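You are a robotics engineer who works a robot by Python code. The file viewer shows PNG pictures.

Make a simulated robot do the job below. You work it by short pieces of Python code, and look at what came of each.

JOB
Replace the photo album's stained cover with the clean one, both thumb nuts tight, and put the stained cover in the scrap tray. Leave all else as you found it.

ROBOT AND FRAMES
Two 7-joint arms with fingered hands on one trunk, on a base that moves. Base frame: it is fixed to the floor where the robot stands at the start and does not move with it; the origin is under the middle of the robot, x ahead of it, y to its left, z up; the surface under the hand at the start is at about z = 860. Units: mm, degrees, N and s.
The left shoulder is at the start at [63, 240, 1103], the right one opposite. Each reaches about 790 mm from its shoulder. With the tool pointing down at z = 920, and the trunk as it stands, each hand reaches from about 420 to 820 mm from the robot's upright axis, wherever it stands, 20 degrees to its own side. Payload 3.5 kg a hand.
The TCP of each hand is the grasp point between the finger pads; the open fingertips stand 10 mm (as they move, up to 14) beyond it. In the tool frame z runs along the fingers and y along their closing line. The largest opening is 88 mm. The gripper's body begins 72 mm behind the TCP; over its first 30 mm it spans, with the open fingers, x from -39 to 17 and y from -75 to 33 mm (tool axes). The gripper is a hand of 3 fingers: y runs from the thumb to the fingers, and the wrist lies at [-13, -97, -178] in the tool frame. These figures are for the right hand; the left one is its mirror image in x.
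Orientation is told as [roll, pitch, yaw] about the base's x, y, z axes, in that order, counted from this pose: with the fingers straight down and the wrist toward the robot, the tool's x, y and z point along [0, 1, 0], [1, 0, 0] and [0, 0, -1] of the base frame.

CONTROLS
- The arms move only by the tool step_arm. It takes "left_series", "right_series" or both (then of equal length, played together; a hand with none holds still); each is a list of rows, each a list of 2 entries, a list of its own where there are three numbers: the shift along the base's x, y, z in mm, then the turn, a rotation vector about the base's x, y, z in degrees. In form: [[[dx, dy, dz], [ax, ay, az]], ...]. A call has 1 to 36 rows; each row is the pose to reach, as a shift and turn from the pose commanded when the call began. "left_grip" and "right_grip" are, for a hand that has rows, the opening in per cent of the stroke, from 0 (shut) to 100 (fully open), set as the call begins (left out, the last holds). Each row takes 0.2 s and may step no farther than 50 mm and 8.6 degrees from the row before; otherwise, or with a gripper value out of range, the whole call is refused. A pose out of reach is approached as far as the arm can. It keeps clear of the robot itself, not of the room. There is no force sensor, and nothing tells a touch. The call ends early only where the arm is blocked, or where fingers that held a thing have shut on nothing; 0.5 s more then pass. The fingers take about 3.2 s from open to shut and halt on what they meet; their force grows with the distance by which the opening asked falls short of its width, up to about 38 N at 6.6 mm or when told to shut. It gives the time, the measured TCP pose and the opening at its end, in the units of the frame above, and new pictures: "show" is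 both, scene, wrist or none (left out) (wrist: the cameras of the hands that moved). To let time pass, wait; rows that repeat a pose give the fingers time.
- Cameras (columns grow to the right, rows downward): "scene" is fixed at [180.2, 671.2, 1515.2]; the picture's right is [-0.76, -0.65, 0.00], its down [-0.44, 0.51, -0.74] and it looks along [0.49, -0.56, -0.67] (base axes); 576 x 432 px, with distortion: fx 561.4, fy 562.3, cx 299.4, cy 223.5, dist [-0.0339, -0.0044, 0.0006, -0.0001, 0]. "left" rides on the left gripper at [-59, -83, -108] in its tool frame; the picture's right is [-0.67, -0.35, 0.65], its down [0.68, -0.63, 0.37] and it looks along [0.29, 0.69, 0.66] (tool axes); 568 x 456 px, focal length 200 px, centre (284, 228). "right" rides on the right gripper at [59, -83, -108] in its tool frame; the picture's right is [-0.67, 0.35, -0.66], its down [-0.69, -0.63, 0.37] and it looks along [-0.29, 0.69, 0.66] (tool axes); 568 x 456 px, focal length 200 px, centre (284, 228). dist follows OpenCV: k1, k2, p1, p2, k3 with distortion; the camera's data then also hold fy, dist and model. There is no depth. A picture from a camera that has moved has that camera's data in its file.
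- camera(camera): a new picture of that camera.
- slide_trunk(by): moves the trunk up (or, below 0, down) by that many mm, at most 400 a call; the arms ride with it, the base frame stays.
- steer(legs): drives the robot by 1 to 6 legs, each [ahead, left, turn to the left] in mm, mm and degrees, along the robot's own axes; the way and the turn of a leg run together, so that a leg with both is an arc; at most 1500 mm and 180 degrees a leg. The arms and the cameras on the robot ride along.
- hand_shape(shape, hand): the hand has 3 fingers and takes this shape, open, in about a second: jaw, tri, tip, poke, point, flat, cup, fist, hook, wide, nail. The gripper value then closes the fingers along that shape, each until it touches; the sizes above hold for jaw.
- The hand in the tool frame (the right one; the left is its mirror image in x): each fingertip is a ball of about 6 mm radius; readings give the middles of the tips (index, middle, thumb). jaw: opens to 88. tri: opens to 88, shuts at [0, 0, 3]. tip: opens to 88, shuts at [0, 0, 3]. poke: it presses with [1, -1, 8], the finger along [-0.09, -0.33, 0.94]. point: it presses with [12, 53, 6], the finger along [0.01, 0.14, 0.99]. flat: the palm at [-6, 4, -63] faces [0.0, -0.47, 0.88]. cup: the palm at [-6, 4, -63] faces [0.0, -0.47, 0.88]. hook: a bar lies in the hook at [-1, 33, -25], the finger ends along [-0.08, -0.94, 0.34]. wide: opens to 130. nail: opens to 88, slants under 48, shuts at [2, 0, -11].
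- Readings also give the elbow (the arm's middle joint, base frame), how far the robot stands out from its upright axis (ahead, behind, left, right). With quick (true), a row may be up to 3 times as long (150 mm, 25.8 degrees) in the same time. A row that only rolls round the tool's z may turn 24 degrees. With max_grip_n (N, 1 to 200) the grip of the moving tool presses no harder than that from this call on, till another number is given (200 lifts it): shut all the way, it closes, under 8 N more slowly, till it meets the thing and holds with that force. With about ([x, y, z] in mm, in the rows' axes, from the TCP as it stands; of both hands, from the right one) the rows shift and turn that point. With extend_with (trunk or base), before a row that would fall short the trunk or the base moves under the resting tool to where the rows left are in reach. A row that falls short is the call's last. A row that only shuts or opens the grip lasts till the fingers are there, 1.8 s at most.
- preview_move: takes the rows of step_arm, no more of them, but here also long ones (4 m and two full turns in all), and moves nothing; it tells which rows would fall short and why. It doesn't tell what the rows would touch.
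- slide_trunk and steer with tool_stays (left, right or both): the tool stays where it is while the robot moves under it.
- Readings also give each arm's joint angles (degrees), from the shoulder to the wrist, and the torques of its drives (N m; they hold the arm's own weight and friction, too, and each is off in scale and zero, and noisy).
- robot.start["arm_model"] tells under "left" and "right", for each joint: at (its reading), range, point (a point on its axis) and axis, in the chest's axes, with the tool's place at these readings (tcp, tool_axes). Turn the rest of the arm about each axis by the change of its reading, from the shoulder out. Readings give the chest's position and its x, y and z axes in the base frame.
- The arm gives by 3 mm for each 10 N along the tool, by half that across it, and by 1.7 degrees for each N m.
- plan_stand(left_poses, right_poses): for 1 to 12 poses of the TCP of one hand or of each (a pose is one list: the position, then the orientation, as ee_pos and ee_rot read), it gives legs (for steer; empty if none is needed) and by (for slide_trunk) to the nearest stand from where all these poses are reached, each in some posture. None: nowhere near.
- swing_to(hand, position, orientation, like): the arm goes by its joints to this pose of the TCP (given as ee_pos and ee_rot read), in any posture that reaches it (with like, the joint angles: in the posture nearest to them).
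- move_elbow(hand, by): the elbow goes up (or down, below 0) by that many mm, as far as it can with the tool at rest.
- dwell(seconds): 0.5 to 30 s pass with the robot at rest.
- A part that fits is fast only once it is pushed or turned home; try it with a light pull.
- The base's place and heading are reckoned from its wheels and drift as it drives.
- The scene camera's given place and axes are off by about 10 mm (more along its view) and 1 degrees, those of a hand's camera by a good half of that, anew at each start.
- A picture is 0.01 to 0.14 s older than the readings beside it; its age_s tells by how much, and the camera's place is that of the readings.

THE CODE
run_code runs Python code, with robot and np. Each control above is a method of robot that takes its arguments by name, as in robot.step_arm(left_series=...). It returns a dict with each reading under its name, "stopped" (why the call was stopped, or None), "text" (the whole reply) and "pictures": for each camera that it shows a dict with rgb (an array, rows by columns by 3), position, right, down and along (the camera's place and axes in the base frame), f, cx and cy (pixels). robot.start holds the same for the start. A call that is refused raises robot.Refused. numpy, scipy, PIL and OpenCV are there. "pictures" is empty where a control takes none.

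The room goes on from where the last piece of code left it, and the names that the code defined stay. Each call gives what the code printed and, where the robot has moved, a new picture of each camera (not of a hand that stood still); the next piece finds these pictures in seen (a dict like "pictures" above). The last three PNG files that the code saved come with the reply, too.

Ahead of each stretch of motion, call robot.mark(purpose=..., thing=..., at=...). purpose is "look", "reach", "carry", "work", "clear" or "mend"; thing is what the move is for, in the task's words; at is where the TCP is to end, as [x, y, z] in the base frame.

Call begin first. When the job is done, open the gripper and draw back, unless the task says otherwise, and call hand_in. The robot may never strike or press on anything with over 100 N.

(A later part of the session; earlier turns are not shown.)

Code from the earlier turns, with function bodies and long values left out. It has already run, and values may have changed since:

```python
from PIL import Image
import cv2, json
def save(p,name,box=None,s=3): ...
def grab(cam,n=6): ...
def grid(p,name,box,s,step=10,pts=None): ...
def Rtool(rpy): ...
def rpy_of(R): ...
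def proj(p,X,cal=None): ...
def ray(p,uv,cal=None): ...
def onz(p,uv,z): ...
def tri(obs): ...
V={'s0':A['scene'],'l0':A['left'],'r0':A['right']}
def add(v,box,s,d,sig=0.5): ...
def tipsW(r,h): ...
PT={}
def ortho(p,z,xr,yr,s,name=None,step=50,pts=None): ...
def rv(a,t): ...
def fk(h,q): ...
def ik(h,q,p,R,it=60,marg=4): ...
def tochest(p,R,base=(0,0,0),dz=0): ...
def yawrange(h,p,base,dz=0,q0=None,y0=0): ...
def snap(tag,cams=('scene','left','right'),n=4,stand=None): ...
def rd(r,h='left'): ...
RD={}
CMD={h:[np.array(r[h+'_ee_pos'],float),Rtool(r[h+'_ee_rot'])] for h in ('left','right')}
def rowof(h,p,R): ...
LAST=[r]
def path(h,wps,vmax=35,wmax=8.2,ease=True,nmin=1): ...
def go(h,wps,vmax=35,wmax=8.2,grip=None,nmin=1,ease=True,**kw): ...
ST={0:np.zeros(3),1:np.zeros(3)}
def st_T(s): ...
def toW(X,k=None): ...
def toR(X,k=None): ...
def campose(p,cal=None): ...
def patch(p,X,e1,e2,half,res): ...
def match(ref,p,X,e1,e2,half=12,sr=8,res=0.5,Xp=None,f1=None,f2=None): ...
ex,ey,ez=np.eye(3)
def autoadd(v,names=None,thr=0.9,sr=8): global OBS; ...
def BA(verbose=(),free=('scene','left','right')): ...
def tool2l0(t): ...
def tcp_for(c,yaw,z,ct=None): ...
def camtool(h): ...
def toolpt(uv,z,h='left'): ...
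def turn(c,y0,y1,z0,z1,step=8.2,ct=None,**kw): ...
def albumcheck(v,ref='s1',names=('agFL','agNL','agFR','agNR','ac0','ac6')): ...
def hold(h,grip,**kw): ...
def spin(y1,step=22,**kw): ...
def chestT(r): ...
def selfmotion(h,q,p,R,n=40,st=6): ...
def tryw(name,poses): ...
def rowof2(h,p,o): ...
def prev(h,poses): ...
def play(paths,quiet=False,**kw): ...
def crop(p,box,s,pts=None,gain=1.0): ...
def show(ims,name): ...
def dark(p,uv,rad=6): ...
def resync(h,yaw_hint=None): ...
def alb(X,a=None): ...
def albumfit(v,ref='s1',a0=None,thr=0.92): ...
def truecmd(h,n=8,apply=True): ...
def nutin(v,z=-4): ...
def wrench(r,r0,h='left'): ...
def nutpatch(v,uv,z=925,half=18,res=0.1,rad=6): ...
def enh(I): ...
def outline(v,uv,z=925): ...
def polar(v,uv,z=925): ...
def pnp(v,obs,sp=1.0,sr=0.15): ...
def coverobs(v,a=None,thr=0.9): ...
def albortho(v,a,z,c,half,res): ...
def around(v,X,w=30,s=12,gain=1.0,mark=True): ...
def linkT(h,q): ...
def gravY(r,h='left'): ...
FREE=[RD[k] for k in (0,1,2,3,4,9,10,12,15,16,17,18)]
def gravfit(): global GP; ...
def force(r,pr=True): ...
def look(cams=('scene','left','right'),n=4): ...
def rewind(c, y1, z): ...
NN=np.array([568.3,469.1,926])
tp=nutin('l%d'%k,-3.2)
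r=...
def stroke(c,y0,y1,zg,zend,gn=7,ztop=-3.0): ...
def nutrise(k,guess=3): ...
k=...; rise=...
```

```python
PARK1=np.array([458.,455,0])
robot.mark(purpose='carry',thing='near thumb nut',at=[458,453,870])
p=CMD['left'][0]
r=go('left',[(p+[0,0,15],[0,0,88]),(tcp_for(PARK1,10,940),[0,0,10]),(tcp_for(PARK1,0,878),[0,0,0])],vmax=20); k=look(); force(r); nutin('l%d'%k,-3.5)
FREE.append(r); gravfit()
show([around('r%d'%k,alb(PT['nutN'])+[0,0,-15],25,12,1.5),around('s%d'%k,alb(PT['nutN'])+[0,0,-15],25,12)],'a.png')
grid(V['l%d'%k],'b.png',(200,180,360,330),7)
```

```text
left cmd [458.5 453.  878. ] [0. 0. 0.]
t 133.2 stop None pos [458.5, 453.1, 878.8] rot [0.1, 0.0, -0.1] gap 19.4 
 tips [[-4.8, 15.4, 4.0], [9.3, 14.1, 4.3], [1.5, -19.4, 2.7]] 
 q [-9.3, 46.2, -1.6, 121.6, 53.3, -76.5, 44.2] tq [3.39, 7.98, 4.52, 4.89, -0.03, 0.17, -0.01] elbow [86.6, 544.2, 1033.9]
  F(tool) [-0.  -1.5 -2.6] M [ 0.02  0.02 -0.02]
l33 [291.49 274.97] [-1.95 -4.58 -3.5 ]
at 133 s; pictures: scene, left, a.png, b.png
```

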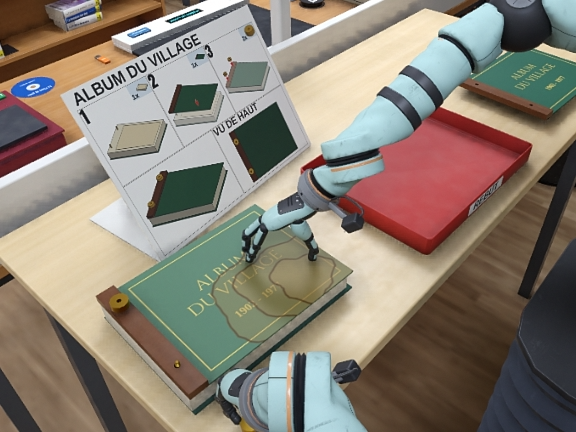

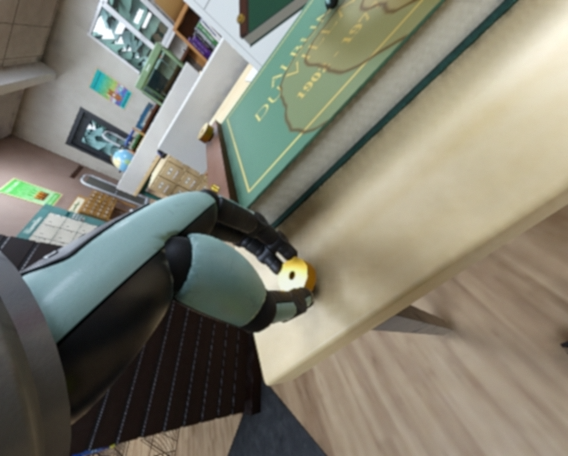

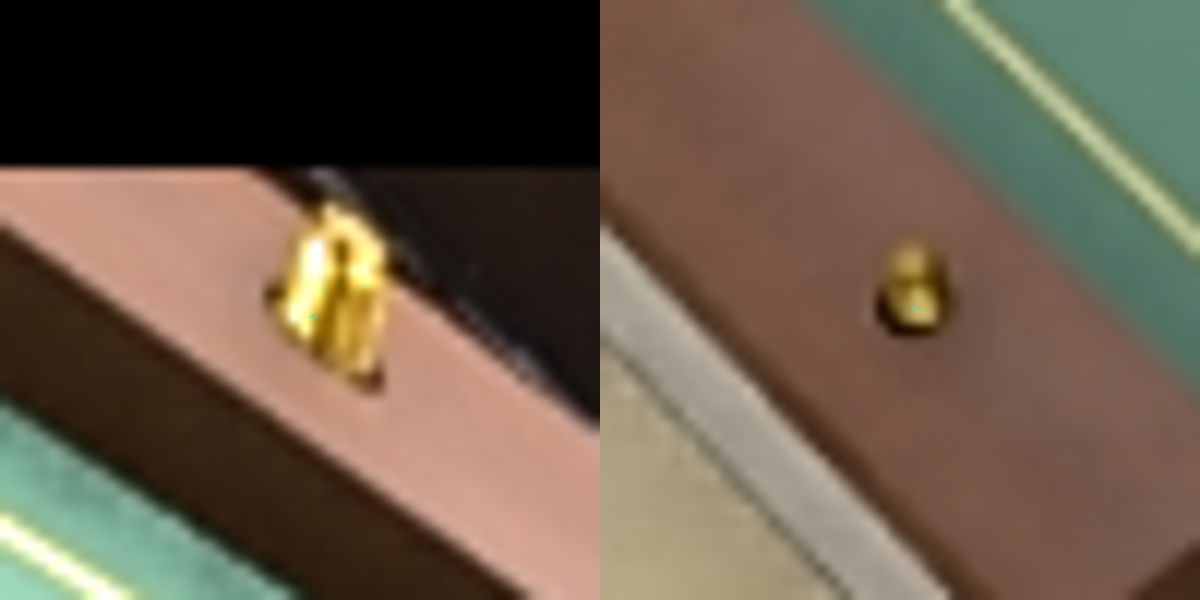

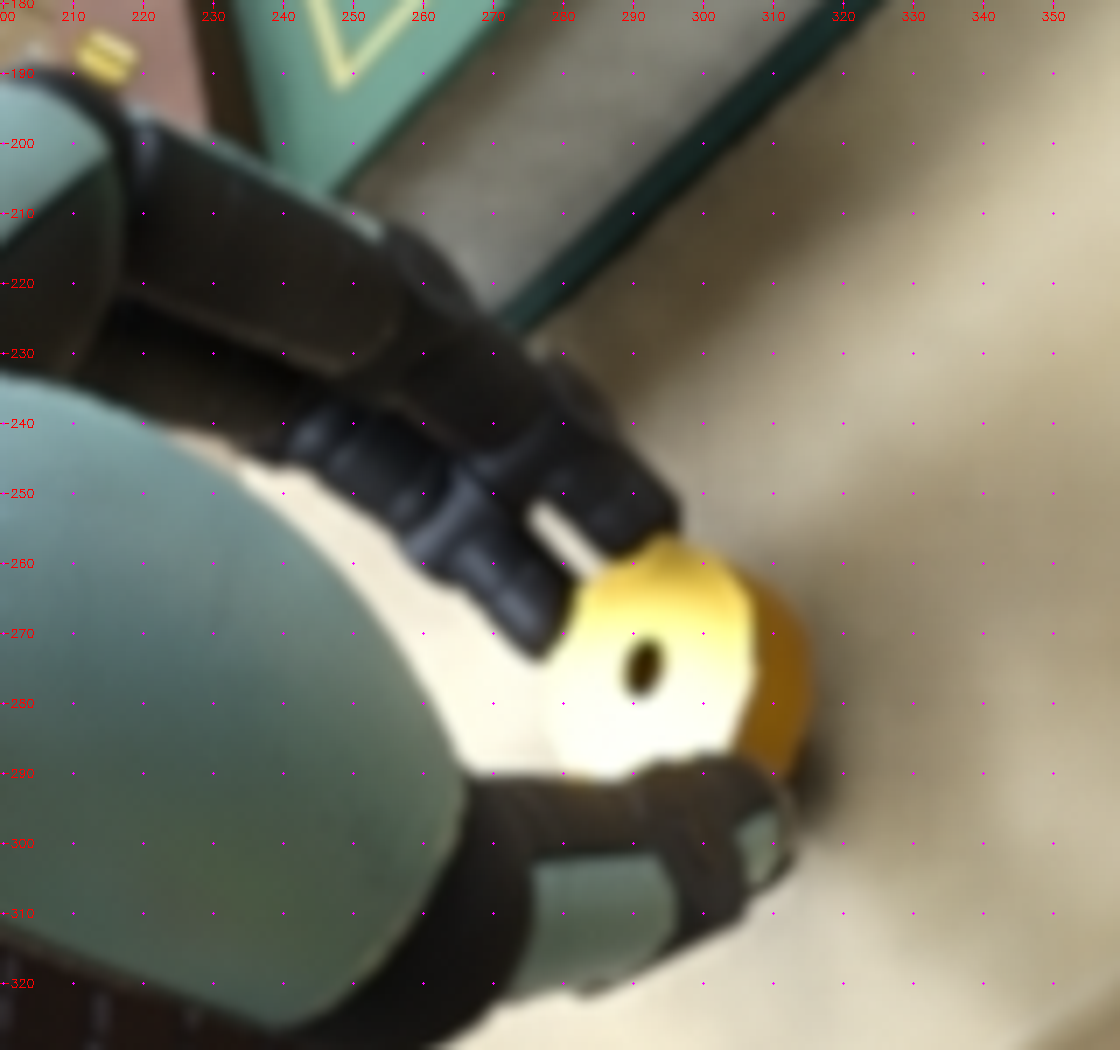

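```python
print([toolpt((291.5,275),z) for z in (1,2,3,4)])
r=go('left',[(tcp_for(PARK1,0,875.5),[0,0,0])]); k=look(('left',)); force(r); nutin('l%d'%k,1.5)
robot.mark(purpose='clear',thing='near thumb nut',at=[458,453,930])
r=hold('left',50); k=look(); force(r); hl=dark(V['l%d'%k],dark(V['l%d'%k],(290,275),9)); print(hl,toolpt(hl,1.5),toR(onz(V['l%d'%k],hl,874)))
grid(V['l%d'%k],'b.png',(200,180,360,330),7)
NF=toR(alb(PT['nutF'])); print(NF)
print(prev('left',[([458,453,950],[0,0,0]),(tcp_for(NF,0,950),[0,0,0])]+[(tcp_for(NF,y,922),[0,0,y]) for y in range(0,-111,-10)]))
print(prev('left',[([458,453,950],[0,0,0]),(tcp_for(NF,0,950),[0,0,0])]+[(tcp_for(NF,y,922),[0,0,y]) for y in range(0,131,10)]))
```

```text
[array([ 0.58, -1.49,  1.  ]), array([ 1.15, -0.8 ,  2.  ]), array([ 1.71, -0.1 ,  3.  ]), array([2.27, 0.59, 4.  ])]
left cmd [458.5 453.  875.5] [0. 0. 0.]
t 135.9 stop None pos [458.3, 453.4, 876.3] rot [0.1, 0.0, 0.0] gap 18.5 
 tips [[-4.8, 15.4, 4.0], [9.3, 14.1, 4.3], [-0.4, -19.6, 2.0]] 
 q [-9.3, 46.0, -1.8, 121.3, 52.9, -76.1, 44.0] tq [2.35, 7.18, 4.17, 4.8, -0.04, 0.09, 0.0] elbow [87.7, 546.0, 1030.0]
  F(tool) [-0.5 -2.  -0.9] M [-0.1   0.1  -0.09]
l34 [291.52 274.97] [ 0.84 -1.14  1.5 ]
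left cmd [458.5 453.  875.5] [0. 0. 0.]
t 137.3 stop None pos [459.3, 452.3, 875.7] rot [0.1, 0.0, 0.0] gap 42.2 
 tips [[-4.8, 27.7, 3.5], [10.4, 28.0, 3.2], [-0.4, -29.3, 2.8]] 
 q [-9.3, 45.9, -1.9, 121.3, 52.8, -76.2, 44.1] tq [2.88, 7.51, 4.16, 4.56, -0.09, 0.19, -0.04] elbow [87.7, 546.0, 1030.0]
  F(tool) [-0.3 -0.3  0. ] M [-0.06  0.07 -0.02]
[291.58 275.25] [ 0.89 -1.34  1.5 ] [456.86 454.41 874.  ]
[702.46 457.99 924.4 ]
left hand would fall short: row 10, 11, 12, 13, 14 (row 10: the arm is stretched; short by 2.0 mm and 10.0 degrees; the last pose is in reach with the trunk moved by -200.0 mm; with extend_with the robot looks for a place from which the rows are in reach)
left fingertips at the last pose, as now bent (base frame): [[686.0, 433.0, 918.0], [700.0, 428.0, 919.0], [710.0, 485.0, 919.0]]
left hand would fall short: row 14, 15, 16 (row 14: the arm is stretched; short by 2.0 mm and 11.0 degrees; the last pose is in reach with the trunk moved by -250.0 mm; with extend_with the robot looks for a place from which the rows are in reach)
left fingertips at the last pose, as now bent (base frame): [[690.0, 484.0, 918.0], [678.0, 474.0, 919.0], [722.0, 437.0, 919.0]]
at 138 s; pictures: scene, left, b.png
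```

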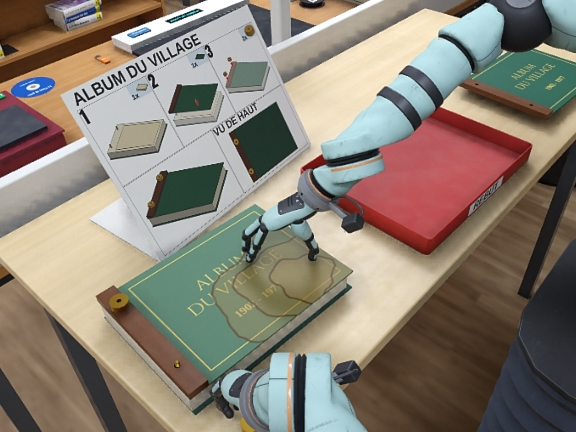

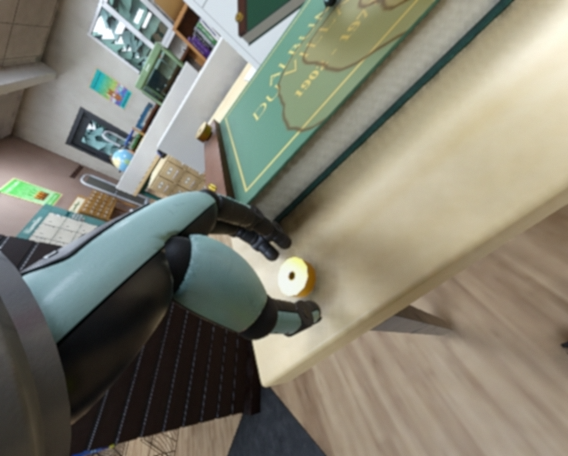

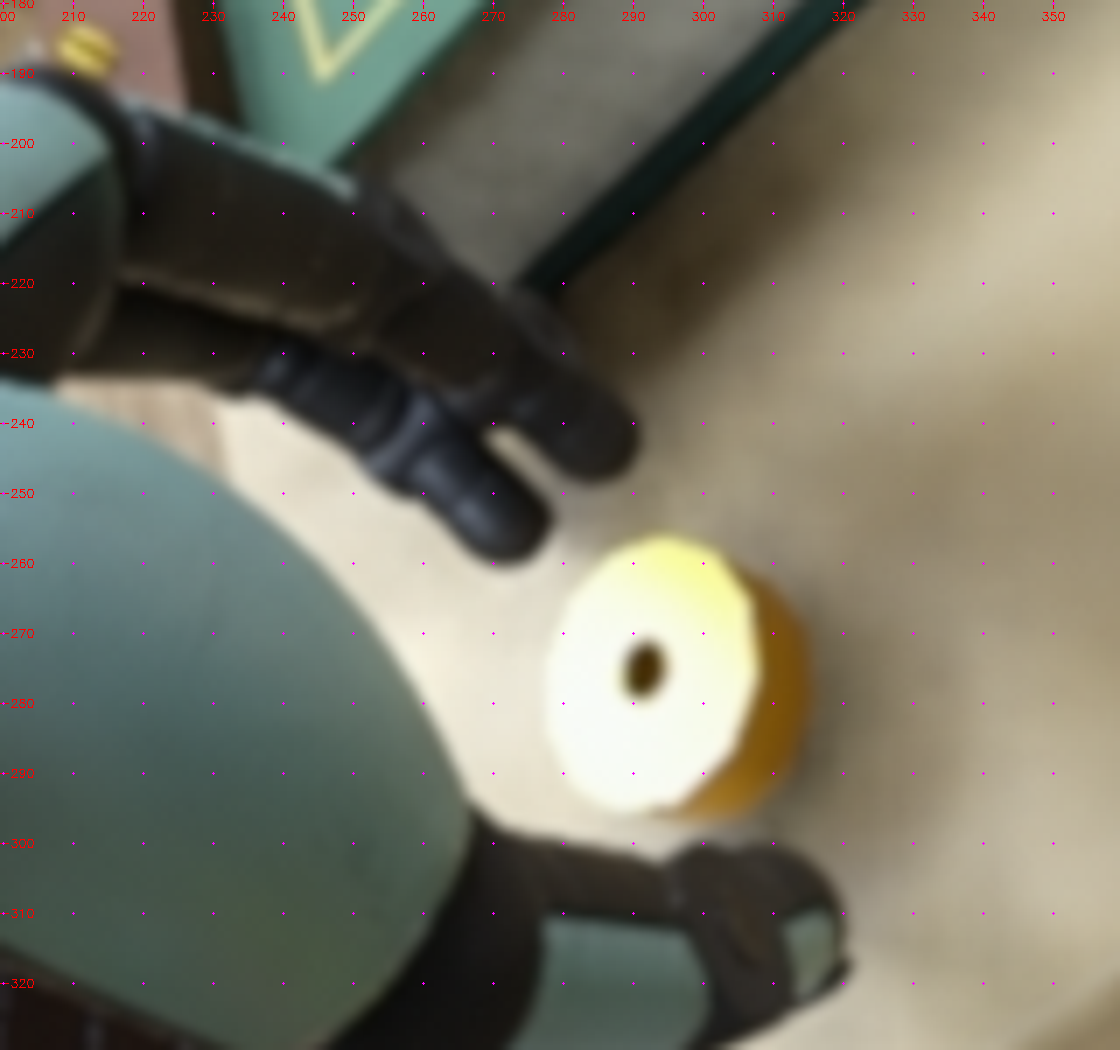

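```python
PARK1W=toW(np.array([457.6,454.4,874.]))
ims=[]
for v in ('l3','l11'):
    im=np.array(Image.fromarray(V[v]['rgb']).crop((250,0,568,300)).resize((318*2,600),Image.BICUBIC))
    for X,col in ((200,(255,0,0)),(240,(255,255,0)),(280,(0,255,0)),(320,(0,255,255))):
        q=proj(V[v],toW(np.array([[X,-30,860],[X,210,860],[X,210,760],[X,-30,760]])))
        cv2.polylines(im,[((q-[250,0])*2).astype(np.int32)],True,col,1)
    ims.append(im)
show(ims,'a.png')
def yawrange2(p,dx,dy,dz=0,q0=(20,60,-15,100,70,-70,45)):
    c,C=chestT(RD[2]); c=c+[dx-dz*0.33,dy,dz]; C=rv(ey,-dz/130*0.137)@C; out=[]
    qa,e=ik('left',q0,C.T@(np.array(p)-c),C.T@Rtool([0,0,0]),it=200)
    for sg in (-1,1):
        q=qa.copy(); y=0
        while abs(y)<250:
            q2,e=ik('left',q,C.T@(np.array(p)-c),C.T@Rtool([0,0,y+sg*10]))
            if e>0.01 or np.abs(q2-q).max()>40 or q2[3]<33: break
            q=q2;y+=sg*10
        out.append(y)
    return out
for dx,dy,dz in [(0,0,0),(60,50,0),(100,50,0),(100,0,-40),(80,50,-40),(60,50,-60),(100,50,-40)]:
    print(dx,dy,dz,yawrange2([702,458,922],dx,dy,dz),yawrange2([568,469,922],dx,dy,dz),yawrange2([458,400,870],dx,dy,dz))
```

```text
0 0 0 [-50, 90] [-250, 160] [-250, 130]
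60 50 0 [-90, 130] [-250, 140] [-250, 110]
100 50 0 [-130, 150] [-250, 120] [-250, 0]
100 0 -40 [-150, 70] [-250, 60] [0, 0]
80 50 -40 [-130, 70] [-250, 50] [0, 0]
60 50 -60 [-120, 70] [-150, 50] [0, 0]
100 50 -40 [-150, 70] [-250, 50] [0, 0]
at 138 s; pictures: a.png
```

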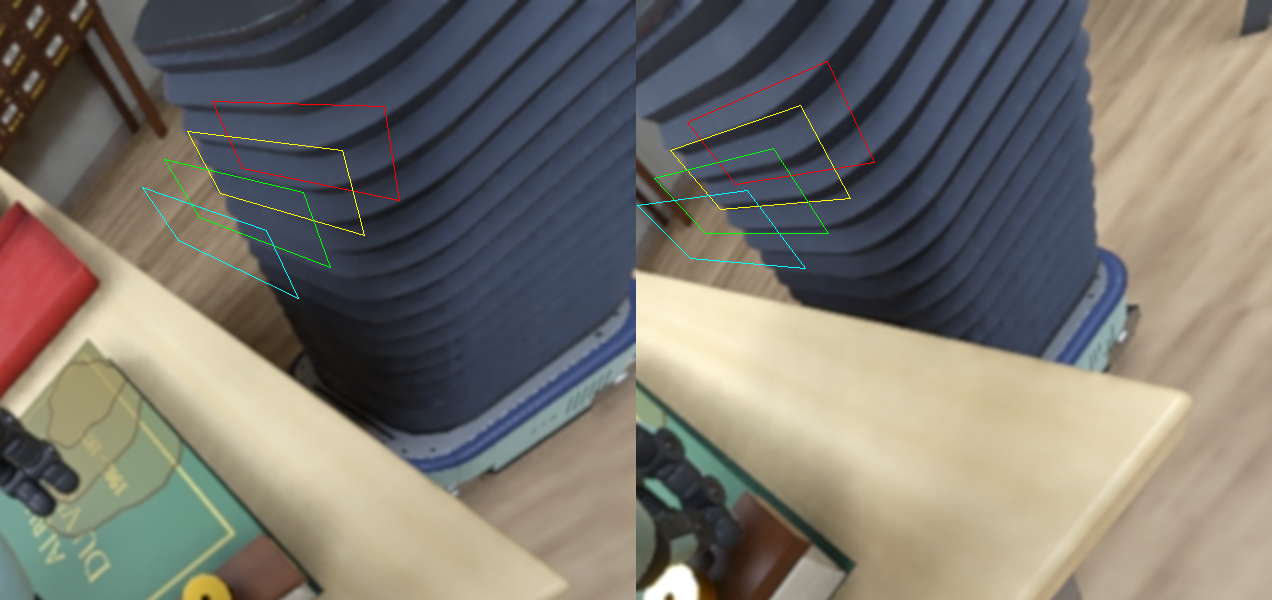

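```python
robot.mark(purpose='reach',thing='far thumb nut',at=[NF[0],NF[1],921])
r=go('left',[([460,453,935],[0,0,-10]),([NF[0]-85,NF[1]-30,955],[0,0,-100])],vmax=25); k=look()
r=robot.steer(legs=[[85,30,0]],tool_stays='right'); LAST[0]=r; print(r['text'])
CUR=2; ST[2]=ST[1].copy(); resync('left',-100); truecmd('left'); FREE.append(r); gravfit()
k=look(); AP=albumfit('s%d'%k); print(wrench(r,RD[16],'right'))
```

```text
left cmd [617.46 427.99 955.  ] [   0.    0. -100.]
t 141.4 stop None pos [617.9, 428.3, 955.5] rot [0.0, -0.2, -100.1] gap 42.3 
 tips [[-4.8, 27.7, 3.5], [10.4, 28.0, 3.2], [-0.4, -29.3, 2.8]] 
 q [53.0, 44.8, -24.3, 47.7, 132.3, -122.5, -54.6] tq [13.28, 7.67, 3.62, 3.29, 0.24, 0.07, -0.03] elbow [357.3, 494.5, 1140.2]
time_s: 144.0
left_ee_pos: [703.9, 458.0, 954.9]
left_ee_rot: [0.0, -0.1, -100.1]
left_finger_gap: 42.3
left_shape: jaw
left_fingertips: [[-4.8, 27.7, 3.5], [10.4, 28.0, 3.2], [-0.4, -29.3, 2.8]]
left_joint angles: [52.8, 44.9, -24.2, 48.0, 132.3, -122.4, -54.5]
left_joint torques: [13.34, 7.99, 3.7, 3.3, 0.22, 0.11, -0.02]
left_elbow: [445.8, 523.5, 1138.5]
right_ee_pos: [595.8, 236.4, 908.5]
right_ee_rot: [-0.1, -1.2, 40.0]
right_finger_gap: 77.8
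right_shape: jaw
right_fingertips: [[5.2, 49.2, 2.0], [-9.1, 49.5, 2.6], [2.0, -46.9, 0.7]]
right_joint angles: [94.5, 15.6, -107.4, 93.3, -153.3, 50.4, -103.8]
right_joint torques: [6.54, 1.76, -0.35, 0.29, 1.24, 0.45, -0.17]
right_elbow: [518.9, -77.5, 1249.9]
trunk travel left (down, up): [-318.0, 137.0]
robot x, y, heading: [174.4, 119.1, 0.1]
stands out: [618.0, 261.0, 492.0, 301.0]
chest position: [163.5, 120.3, 1241.9]
chest axes: [[0.9986, -0.0007, -0.0533], [0.0007, 1.0, -0.0014], [0.0533, 0.0014, 0.9986]]
cmd offset [-0.92 -1.63 -0.15]
too few
(array([ 0.98, -3.81, 14.69]), array([ 0.13, -0.13,  0.07]))
at 144 s; pictures: scene, left
```

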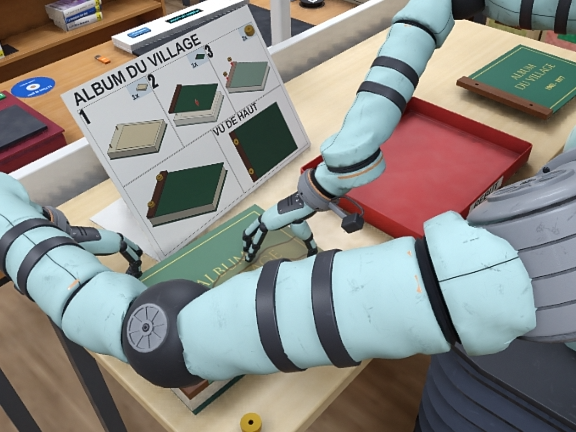

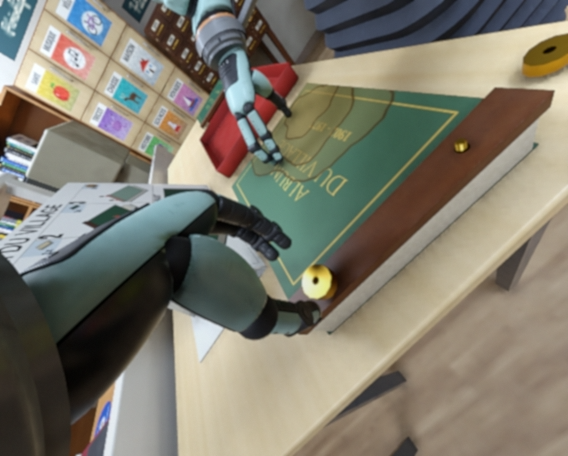

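```python
l='l%d'%k; hl=dark(V[l],dark(V[l],(314,281),8)); tp=toolpt(hl,CMD['left'][0][2]-924.4); NF=CMD['left'][0]+CMD['left'][1]@tp; print(hl,tp,NF)
pnp(l,coverobs(l)+[(alb(PT['nutF']),hl)],sp=3,sr=0.3)
CT=np.array([2.0,-0.5,0])
t=prev('left',[(tcp_for(NF,y,921),[0,0,y]) for y in list(range(-115,101,15))]); print(t)
if t.startswith('every'):
    r=go('left',[(tcp_for(NF,-115,921.3),[0,0,-115])],vmax=12); FREE.append(r); gravfit(); k=look(); nutin('l%d'%k,-3.1)
```

```text
[315.05 281.07] [ 0.09 -0.3  30.35] [703.12 456.6  924.4 ]
l37 err [-0.6   1.74  0.12 -0.06  0.09 -0.12] res 0.1918604663705992 8
every row is in reach
left fingertips at the last pose, as now bent (base frame): [[708.0, 486.0, 917.0], [693.0, 484.0, 918.0], [708.0, 429.0, 918.0]]
left cmd [701.09 456.99 921.3 ] [   0.    0. -115.]
t 146.8 stop None pos [700.4, 457.1, 922.4] rot [-0.1, 0.0, -115.0] gap 42.3 
 tips [[-4.8, 27.7, 3.5], [10.4, 28.0, 3.2], [-0.4, -29.3, 2.8]] 
 q [58.6, 38.2, -26.1, 31.1, 130.1, -131.2, -70.8] tq [13.7, 7.89, 2.51, 3.04, 0.23, 0.1, -0.06] elbow [468.6, 483.2, 1144.4]
l38 [284.58 274.8 ] [ 3.13 -0.41 -3.1 ]
at 147 s; pictures: scene, right, left
```

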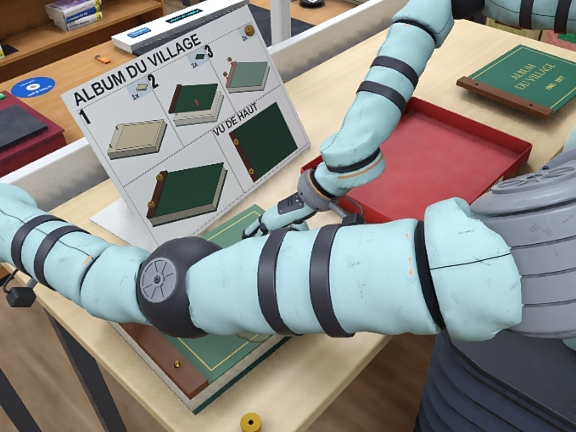

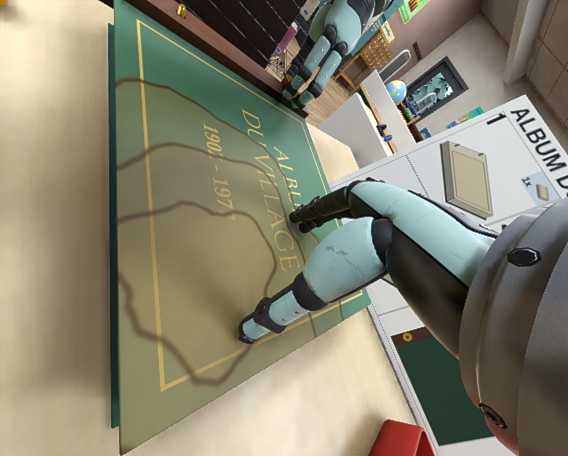

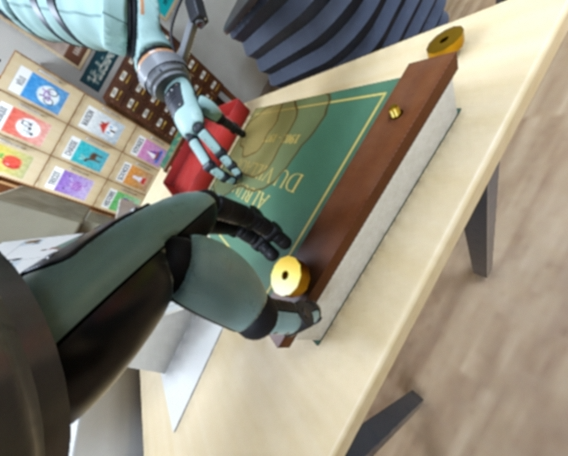

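```python
NF=NF+CMD['left'][1]@np.array([1.0,0.1,0])
r=go('left',[(tcp_for(NF,-115,921.3),[0,0,-115])],grip=0,max_grip_n=18,quiet=True)
r=hold('left',0); k0=look(('left',)); tp=nutin('l%d'%k0,-3.1); F,M=force(r)
if abs(F[0])<5 and abs(tp[0]-2)<2.5:
    robot.mark(purpose='work',thing='far thumb nut',at=[NF[0],NF[1],925])
    r=turn(NF,-115,-70,921.3,921.4,step=7.5); k=look(); nutin('l%d'%k,-3.1); force(r); albumfit('s%d'%k)
    show([crop(V[v],(262,245,317,300),9,gain=1.0) for v in ('l38','l%d'%k0,'l%d'%k)],'a.png')
```

```text
left cmd [701.96 456.47 921.3 ] [   0.    0. -115.]
t 148.4 stop None pos [701.5, 456.0, 920.8] rot [-0.1, -0.1, -114.9] gap 19.3 
 tips [[-5.2, 16.1, 3.3], [9.0, 13.2, 2.3], [0.3, -18.3, 1.8]] 
 q [58.9, 38.0, -26.1, 30.4, 130.0, -131.0, -71.1] tq [13.6, 7.55, 2.23, 3.04, -0.01, -0.41, -0.05] elbow [471.2, 483.3, 1146.0]
l39 [285.67 274.51] [ 2.25 -0.85 -3.1 ]
  F(tool) [-2.1  0.1 -0.3] M [ 0.02 -0.03  0.14]
left cmd [702.27 454.93 921.4 ] [  0.   0. -70.]
t 150.1 stop None pos [700.7, 456.0, 921.1] rot [-0.2, -0.3, -69.8] gap 17.7 
 tips [[-4.0, 13.0, 3.1], [9.6, 12.7, 2.5], [0.9, -18.3, 1.5]] 
 q [38.1, 48.4, -19.3, 67.1, 115.3, -93.3, -38.5] tq [11.93, 7.86, 5.36, 4.51, 0.8, 0.25, 0.07] elbow [391.7, 554.3, 1097.9]
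l40 [284.96 274.54] [ 2.77 -0.46 -3.1 ]
  F(tool) [-2.3  1.1 -2.9] M [ 0.06  0.02 -0.  ]
s40 8 [25.99 14.79 -5.3 ] res 0.24
at 150 s; pictures: scene, left, a.png
```

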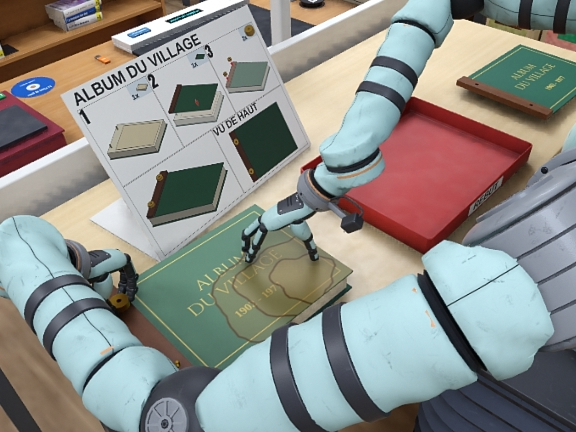

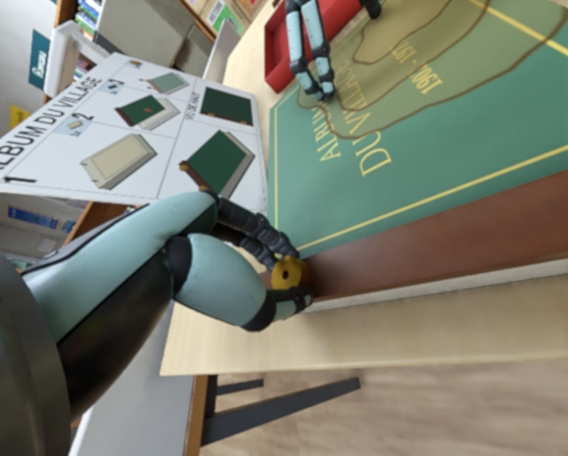

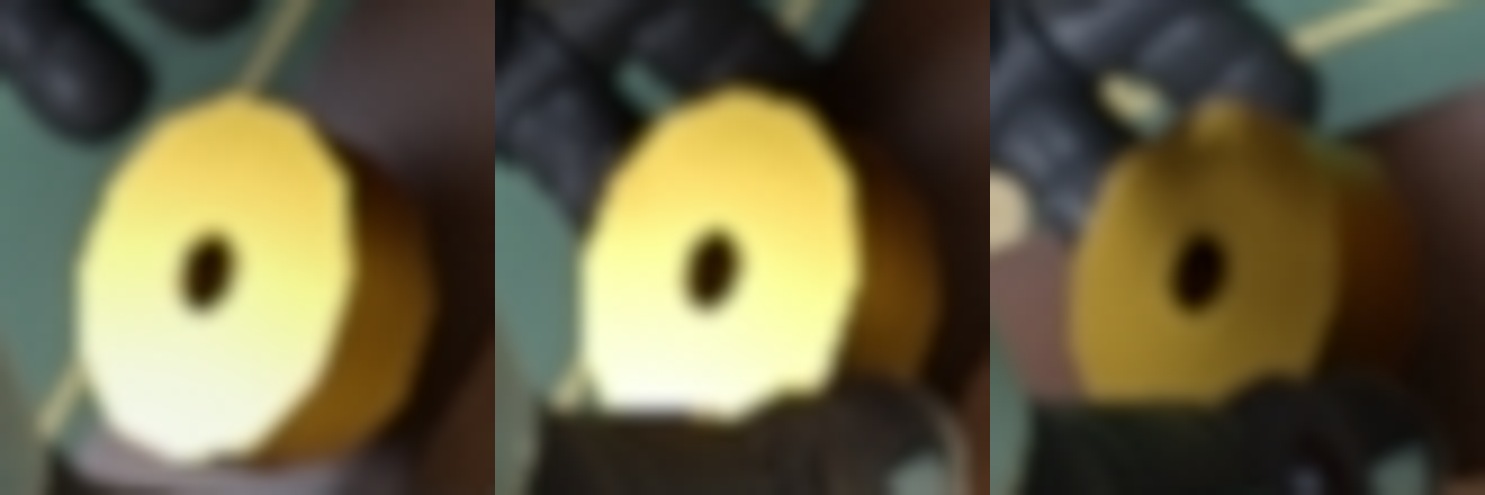

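```python
r=turn(NF,-70,95,921.4,922.2,max_grip_n=8); k=look(); nutin('l%d'%k,-3.1); force(r); albumfit('s%d'%k)
F0=onz(V['s35'],dark(V['s35'],proj(V['s35'],alb(PT['nutF'])),5),924.4)
def farrise(k,guess=0):
    s='s%d'%k; h=dark(V[s],proj(V[s],F0+[0,0,guess]),5); zs=np.arange(-2,15,0.02); e=np.linalg.norm(proj(V[s],F0+np.outer(zs,ez))-h,axis=1)
    print('far nut rise',zs[e.argmin()].round(2),'miss px',e.min().round(2)); return zs[e.argmin()]
rise=farrise(k)
show([around('s%d'%k,F0,25,12),around('r%d'%k,F0,25,12,1.5)],'a.png')
```

```text
left cmd [705.93 456.75 922.2 ] [ 0.  0. 95.]
t 155.8 stop None pos [704.4, 456.9, 921.4] rot [-0.1, 0.3, 95.3] gap 19.3 
 tips [[-4.6, 15.3, 3.9], [8.6, 14.4, 3.1], [0.3, -17.7, 1.6]] 
 q [41.2, 11.1, 2.0, 73.6, 34.5, -150.4, 149.4] tq [13.47, 0.65, -0.09, 6.12, 0.31, 0.32, -0.01] elbow [422.6, 390.6, 1031.3]
l41 [284.27 273.57] [ 2.97  0.53 -3.1 ]
  F(tool) [-0.1 -5.1 -1. ] M [-0.1  -0.05 -0.05]
s41 4 [25.95 14.74 -5.27] res 0.18
far nut rise 0.44 miss px 0.05
at 156 s; pictures: scene, right, left, a.png
```

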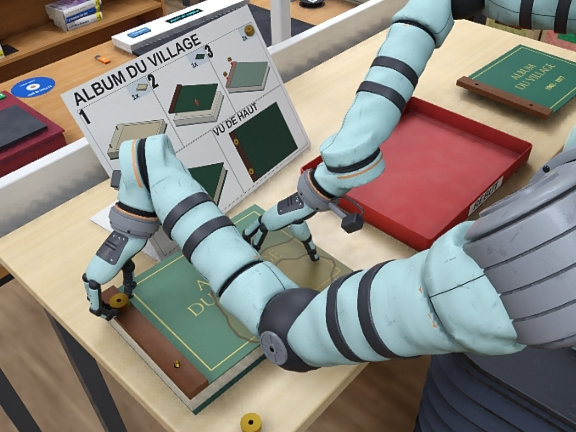

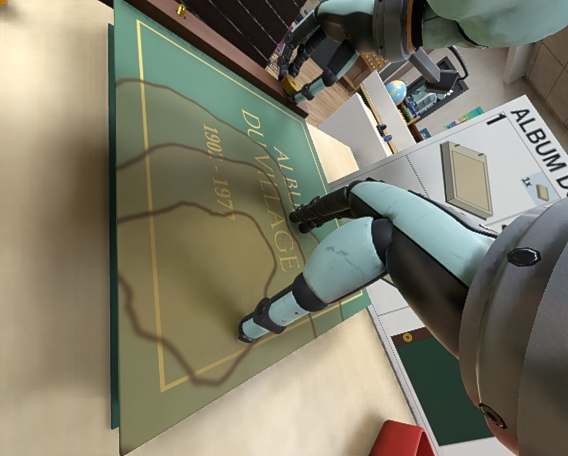

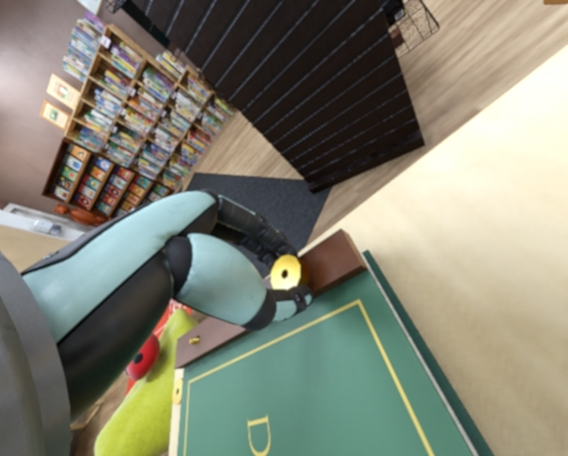

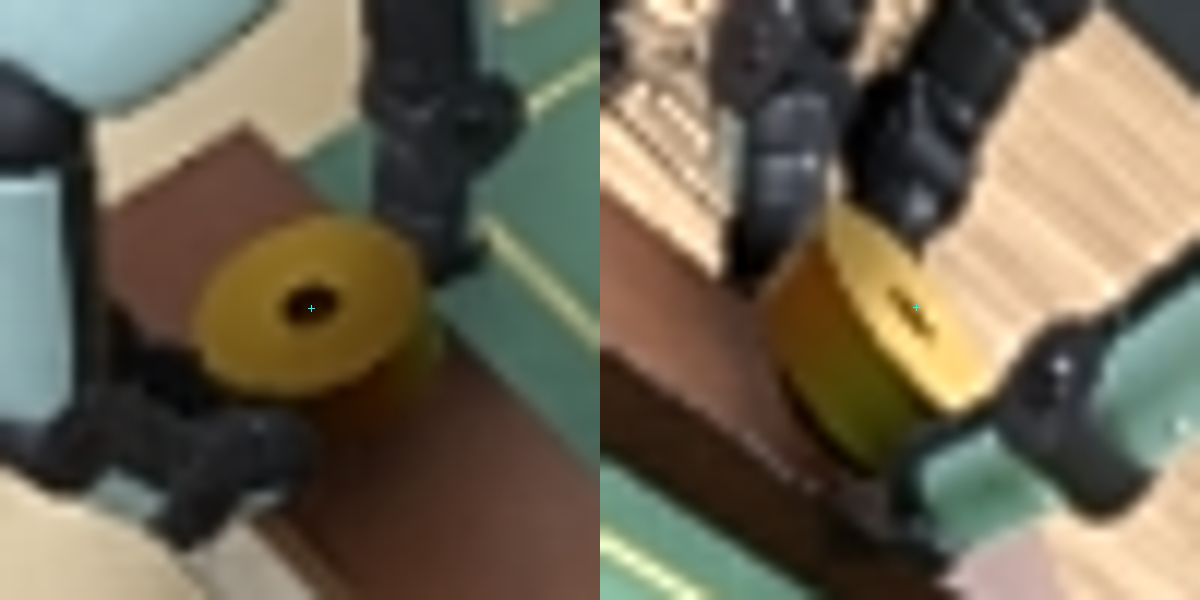

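```python
NF=NF+[-0.3,0.6,0]
for i in range(5):
    k,F=stroke(NF,-115,100,921.0+rise,922.0+rise,ztop=-3.4); new=farrise(k,rise+0.6); d=new-rise; rise=new
    if d>0.95 or d<0.3 or np.abs(F).max()>7: break
albumfit('s%d'%k)
show([around('s%d'%k,F0,25,12),around('r%d'%k,F0,25,12,1.5)],'a.png')
```

```text
left cmd [701.66 457.07 921.44] [   0.    0. -115.]
t 161.4 stop None pos [701.0, 458.4, 920.7] rot [0.0, 0.0, -115.0] gap 43.6 
 tips [[-4.7, 28.0, 3.2], [9.9, 28.4, 2.8], [0.3, -28.1, 2.5]] 
 q [59.1, 38.4, -28.2, 30.4, 131.1, -129.9, -71.9] tq [13.85, 7.79, 2.48, 3.39, 0.23, 0.04, -0.03] elbow [469.9, 486.1, 1147.9]
l42 [285.26 273.65] [ 2.08 -0.31 -3.4 ]
  F(tool) [0.9 0.2 0.5] M [ 0.06 -0.01 -0.03]
left cmd [705.56 457.52 922.44] [  0.   0. 100.]
t 169.0 stop None pos [705.3, 458.3, 922.9] rot [-0.3, 0.2, 100.2] gap 18.8 
 tips [[-5.1, 15.4, 2.6], [10.1, 15.2, 3.4], [0.5, -17.8, 3.4]] 
 q [42.7, 9.2, 5.3, 71.2, 32.3, -152.3, 153.4] tq [12.98, 1.84, -0.31, 5.61, -0.02, -0.13, -0.04] elbow [426.4, 379.5, 1031.2]
  F(tool) [ 1.4 -3.2 -0.7] M [-0.16 -0.03 -0.05]
l43 [284.55 273.81] [ 2.65 -0.   -3.4 ]
far nut rise 1.02 miss px 0.19
left cmd [701.66 457.07 922.02] [   0.    0. -115.]
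t 175.0 stop None pos [701.6, 457.8, 922.1] rot [0.1, -0.3, -115.1] gap 43.3 
 tips [[-4.4, 27.7, 4.3], [9.2, 28.6, 3.3], [-0.7, -27.7, 3.2]] 
 q [59.9, 38.5, -29.7, 29.3, 132.3, -129.7, -72.7] tq [13.95, 7.09, 2.35, 2.99, 0.2, 0.02, -0.06] elbow [472.2, 482.6, 1149.3]
l44 [285.18 272.51] [ 1.78  0.44 -3.4 ]
  F(tool) [ 1.  -0.4  0.7] M [ 0.07 -0.02  0.03]
left cmd [705.56 457.52 923.02] [  0.   0. 100.]
t 182.4 stop None pos [704.4, 458.4, 923.1] rot [-0.3, 0.2, 100.3] gap 18.5 
 tips [[-5.6, 14.8, 3.9], [8.8, 15.0, 3.2], [-0.7, -18.5, 1.6]] 
 q [42.7, 10.2, 3.8, 71.1, 35.7, -154.1, 155.9] tq [13.89, 2.77, 0.31, 6.05, -0.13, -0.01, 0.07] elbow [428.9, 381.3, 1033.4]
  F(tool) [-0.7 -2.3 -1.5] M [-0.01 -0.02 -0.1 ]
l45 [284.91 273.38] [ 2.26  0.06 -3.4 ]
far nut rise 1.5 miss px 0.25
left cmd [701.66 457.07 922.5 ] [   0.    0. -115.]
t 188.3 stop None pos [701.9, 458.2, 922.5] rot [0.2, 0.0, -115.1] gap 43.9 
 tips [[-4.4, 28.1, 2.7], [10.2, 28.1, 5.0], [0.1, -29.6, 3.4]] 
 q [59.2, 38.9, -29.0, 30.9, 132.1, -129.8, -71.6] tq [13.62, 7.68, 2.65, 3.14, 0.2, 0.03, -0.06] elbow [473.7, 485.3, 1147.4]
l46 [284.92 272.7 ] [ 2.03  0.47 -3.4 ]
  F(tool) [-0.6  0.1 -1.6] M [ 0.09 -0.05  0.05]
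left cmd [705.56 457.52 923.5 ] [  0.   0. 100.]
t 195.8 stop None pos [703.8, 458.5, 923.5] rot [-0.1, 0.3, 100.2] gap 19.4 
 tips [[-4.9, 14.9, 3.1], [10.1, 15.0, 4.0], [0.2, -18.6, 2.5]] 
 q [43.0, 8.8, 6.1, 71.1, 31.5, -152.3, 152.6] tq [13.45, 2.4, -0.4, 6.02, -0.13, -0.09, 0.0] elbow [428.4, 379.3, 1033.3]
  F(tool) [ 0.2 -2.8 -1.5] M [-0.14 -0.06 -0.02]
l47 [284.86 273.79] [ 2.42 -0.17 -3.4 ]
far nut rise 2.34 miss px 0.19
left cmd [701.66 457.07 923.34] [   0.    0. -115.]
t 201.6 stop None pos [700.9, 457.3, 923.8] rot [0.1, -0.1, -115.0] gap 42.8 
 tips [[-4.2, 28.0, 3.0], [9.4, 27.9, 3.0], [0.1, -27.9, 2.8]] 
 q [59.1, 39.0, -28.8, 31.5, 132.3, -130.1, -71.1] tq [13.71, 7.77, 2.62, 3.32, 0.26, 0.04, -0.01] elbow [472.7, 487.1, 1145.0]
l48 [284.89 273.31] [ 2.25  0.11 -3.4 ]
  F(tool) [ 0.3  1.2 -0.4] M [ 0.09 -0.01 -0.02]
left cmd [705.56 457.52 924.34] [  0.   0. 100.]
t 209.2 stop None pos [705.6, 457.5, 925.3] rot [0.1, 0.0, 100.2] gap 19.1 
 tips [[-5.1, 14.8, 2.9], [9.2, 16.1, 3.7], [0.2, -17.3, 2.5]] 
 q [43.0, 10.2, 3.8, 70.9, 36.2, -154.9, 156.2] tq [12.45, 3.15, 0.42, 5.91, -0.16, -0.27, -0.04] elbow [428.2, 383.0, 1034.5]
  F(tool) [ 1.6 -1.3 -1.2] M [ 0.03 -0.07 -0.  ]
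l49 [284.58 273.54] [ 2.54  0.14 -3.4 ]
far nut rise 2.74 miss px 0.14
left cmd [701.66 457.07 923.74] [   0.    0. -115.]
t 215.1 stop None pos [703.0, 457.1, 923.2] rot [-0.2, -0.1, -114.7] gap 42.2 
 tips [[-4.7, 28.0, 3.4], [9.1, 28.1, 3.2], [-0.4, -29.5, 2.7]] 
 q [59.9, 38.3, -28.6, 29.2, 131.6, -130.3, -71.9] tq [13.54, 7.65, 2.4, 3.3, 0.2, 0.03, -0.07] elbow [474.9, 482.8, 1148.9]
l50 [284.96 272.41] [ 1.9   0.62 -3.4 ]
  F(tool) [ 0.2  0.8 -0.2] M [0.03 0.02 0.  ]
left cmd [705.56 457.52 924.74] [  0.   0. 100.]
t 222.7 stop None pos [704.1, 458.1, 923.2] rot [-0.2, 0.4, 100.4] gap 20.8 
 tips [[-5.8, 14.2, 2.8], [10.4, 14.8, 4.6], [-0.2, -17.9, 1.3]] 
 q [43.0, 8.4, 6.6, 71.1, 30.5, -151.8, 152.1] tq [14.55, 2.9, -0.54, 6.54, -0.21, 0.2, 0.12] elbow [427.8, 375.2, 1029.5]
  F(tool) [-3.1 -2.7 -1.9] M [-0.13 -0.07 -0.03]
l51 [284.25 273.05] [ 2.63  0.64 -3.4 ]
far nut rise 3.32 miss px 0.17
s51 5 [26.65 14.36 -5.45] res 0.09
at 223 s; pictures: scene, left, a.png
```

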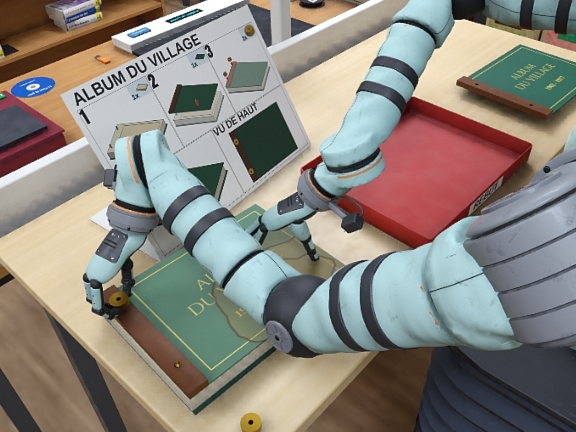

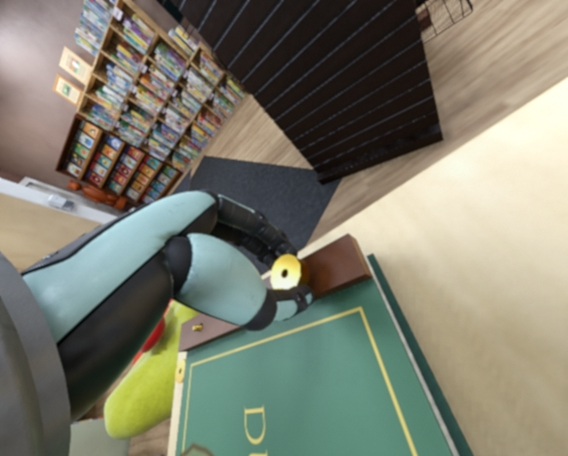

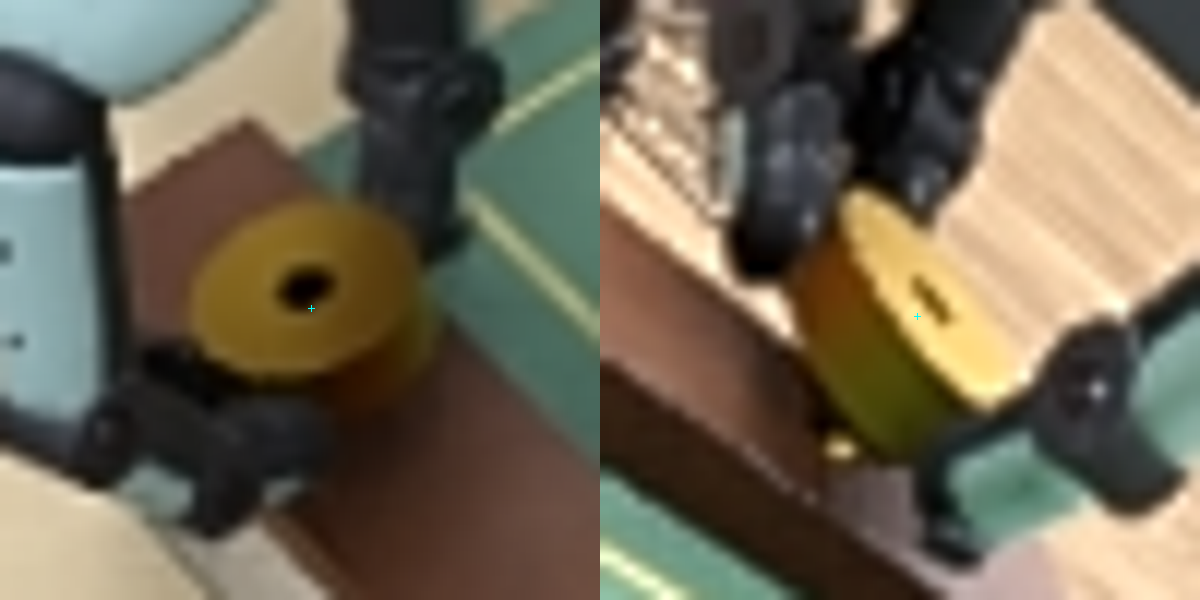

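```python
NF=NF+[-0.3,0.2,0]
k,F=stroke(NF,-115,80,923.0,926.3,ztop=-4.8); rise=farrise(k,5)
show([around('s%d'%k,F0,25,12),around('r%d'%k,F0,25,12,1.5)],'a.png')
```

```text
left cmd [701.36 457.27 923.  ] [   0.    0. -115.]
t 227.0 stop None pos [701.8, 458.3, 922.8] rot [0.4, -0.2, -115.2] gap 44.0 
 tips [[-4.7, 27.6, 2.8], [9.2, 28.5, 3.2], [-0.1, -28.6, 3.0]] 
 q [59.4, 38.5, -28.0, 29.9, 131.5, -130.2, -72.3] tq [14.1, 6.81, 2.14, 3.11, 0.16, 0.0, -0.02] elbow [472.8, 485.3, 1144.9]
l52 [283.56 271.92] [ 1.92  0.68 -4.8 ]
  F(tool) [ 0.4 -1.  -0.3] M [0.03 0.02 0.03]
left cmd [705.44 457.03 926.3 ] [ 0.  0. 80.]
t 234.2 stop None pos [705.2, 457.7, 926.6] rot [0.0, 0.2, 80.1] gap 17.9 
 tips [[-4.9, 15.2, 4.0], [9.4, 15.5, 3.1], [-2.4, -17.4, 3.1]] 
 q [37.2, 19.6, -8.2, 82.1, 43.7, -145.1, 139.9] tq [11.96, 3.45, 1.67, 5.28, -0.22, -0.14, 0.0] elbow [407.6, 432.0, 1025.8]
  F(tool) [-0.4 -1.7 -0.3] M [-0.17  0.02 -0.05]
l53 [285.1  272.04] [ 0.85 -0.27 -4.8 ]
far nut rise 8.96 miss px 0.22
at 234 s; pictures: scene, right, left, a.png
```

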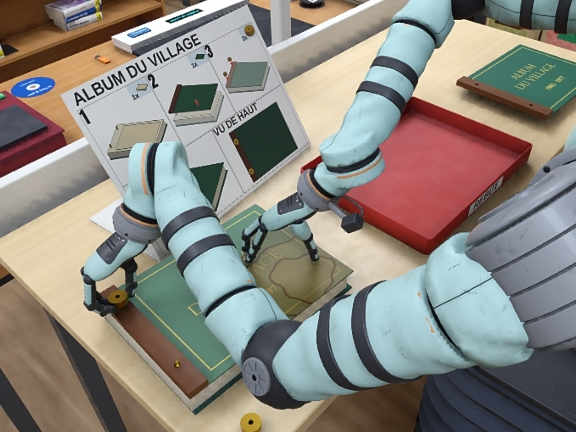

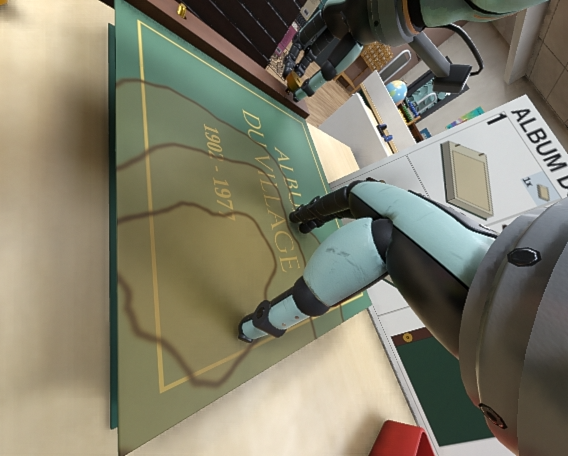

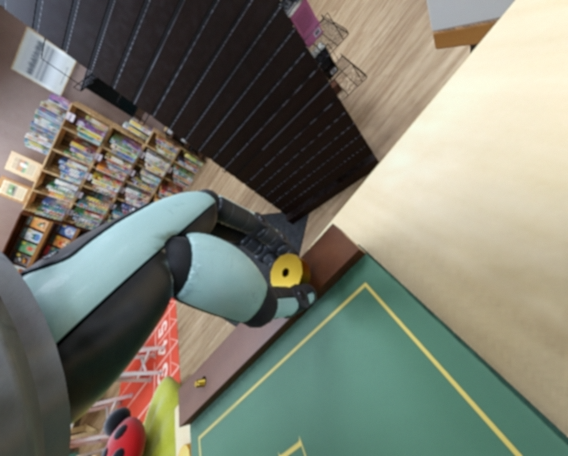

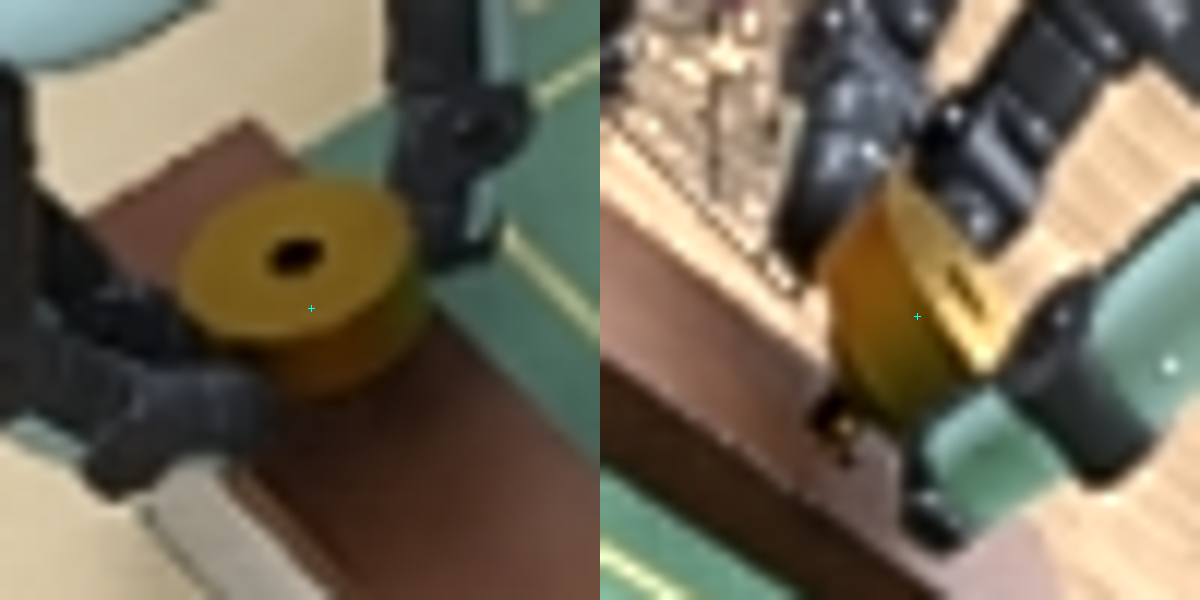

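```python
robot.mark(purpose='carry',thing='far thumb nut',at=[462,385,870])
r=turn(NF,80,95,926.3,941,step=3); k=look(); nutin('l%d'%k,-4.8); force(r)
show([around('s%d'%k,F0+[0,0,10],25,12),around('r%d'%k,F0+[0,0,10],25,12,1.5)],'a.png')
show([crop(V[v],(262,245,317,300),9,gain=1.0) for v in ('l52','l53','l%d'%k)],'b.png')
```

```text
left cmd [705.33 457.55 941.  ] [ 0.  0. 95.]
t 235.9 stop None pos [705.9, 457.8, 941.6] rot [-0.1, 0.1, 95.0] gap 18.4 
 tips [[-4.9, 15.2, 4.0], [9.4, 15.5, 3.1], [-0.5, -18.0, 3.3]] 
 q [42.3, 9.9, 4.5, 75.8, 34.5, -154.7, 149.2] tq [12.32, 4.07, 0.28, 5.5, -0.32, -0.2, 0.03] elbow [426.4, 382.2, 1028.4]
l54 [284.54 272.39] [ 1.36 -0.17 -4.8 ]
  F(tool) [-0.9 -0.1  0. ] M [-0.07 -0.03 -0.  ]
at 236 s; pictures: scene, right, left, a.png, b.png
```

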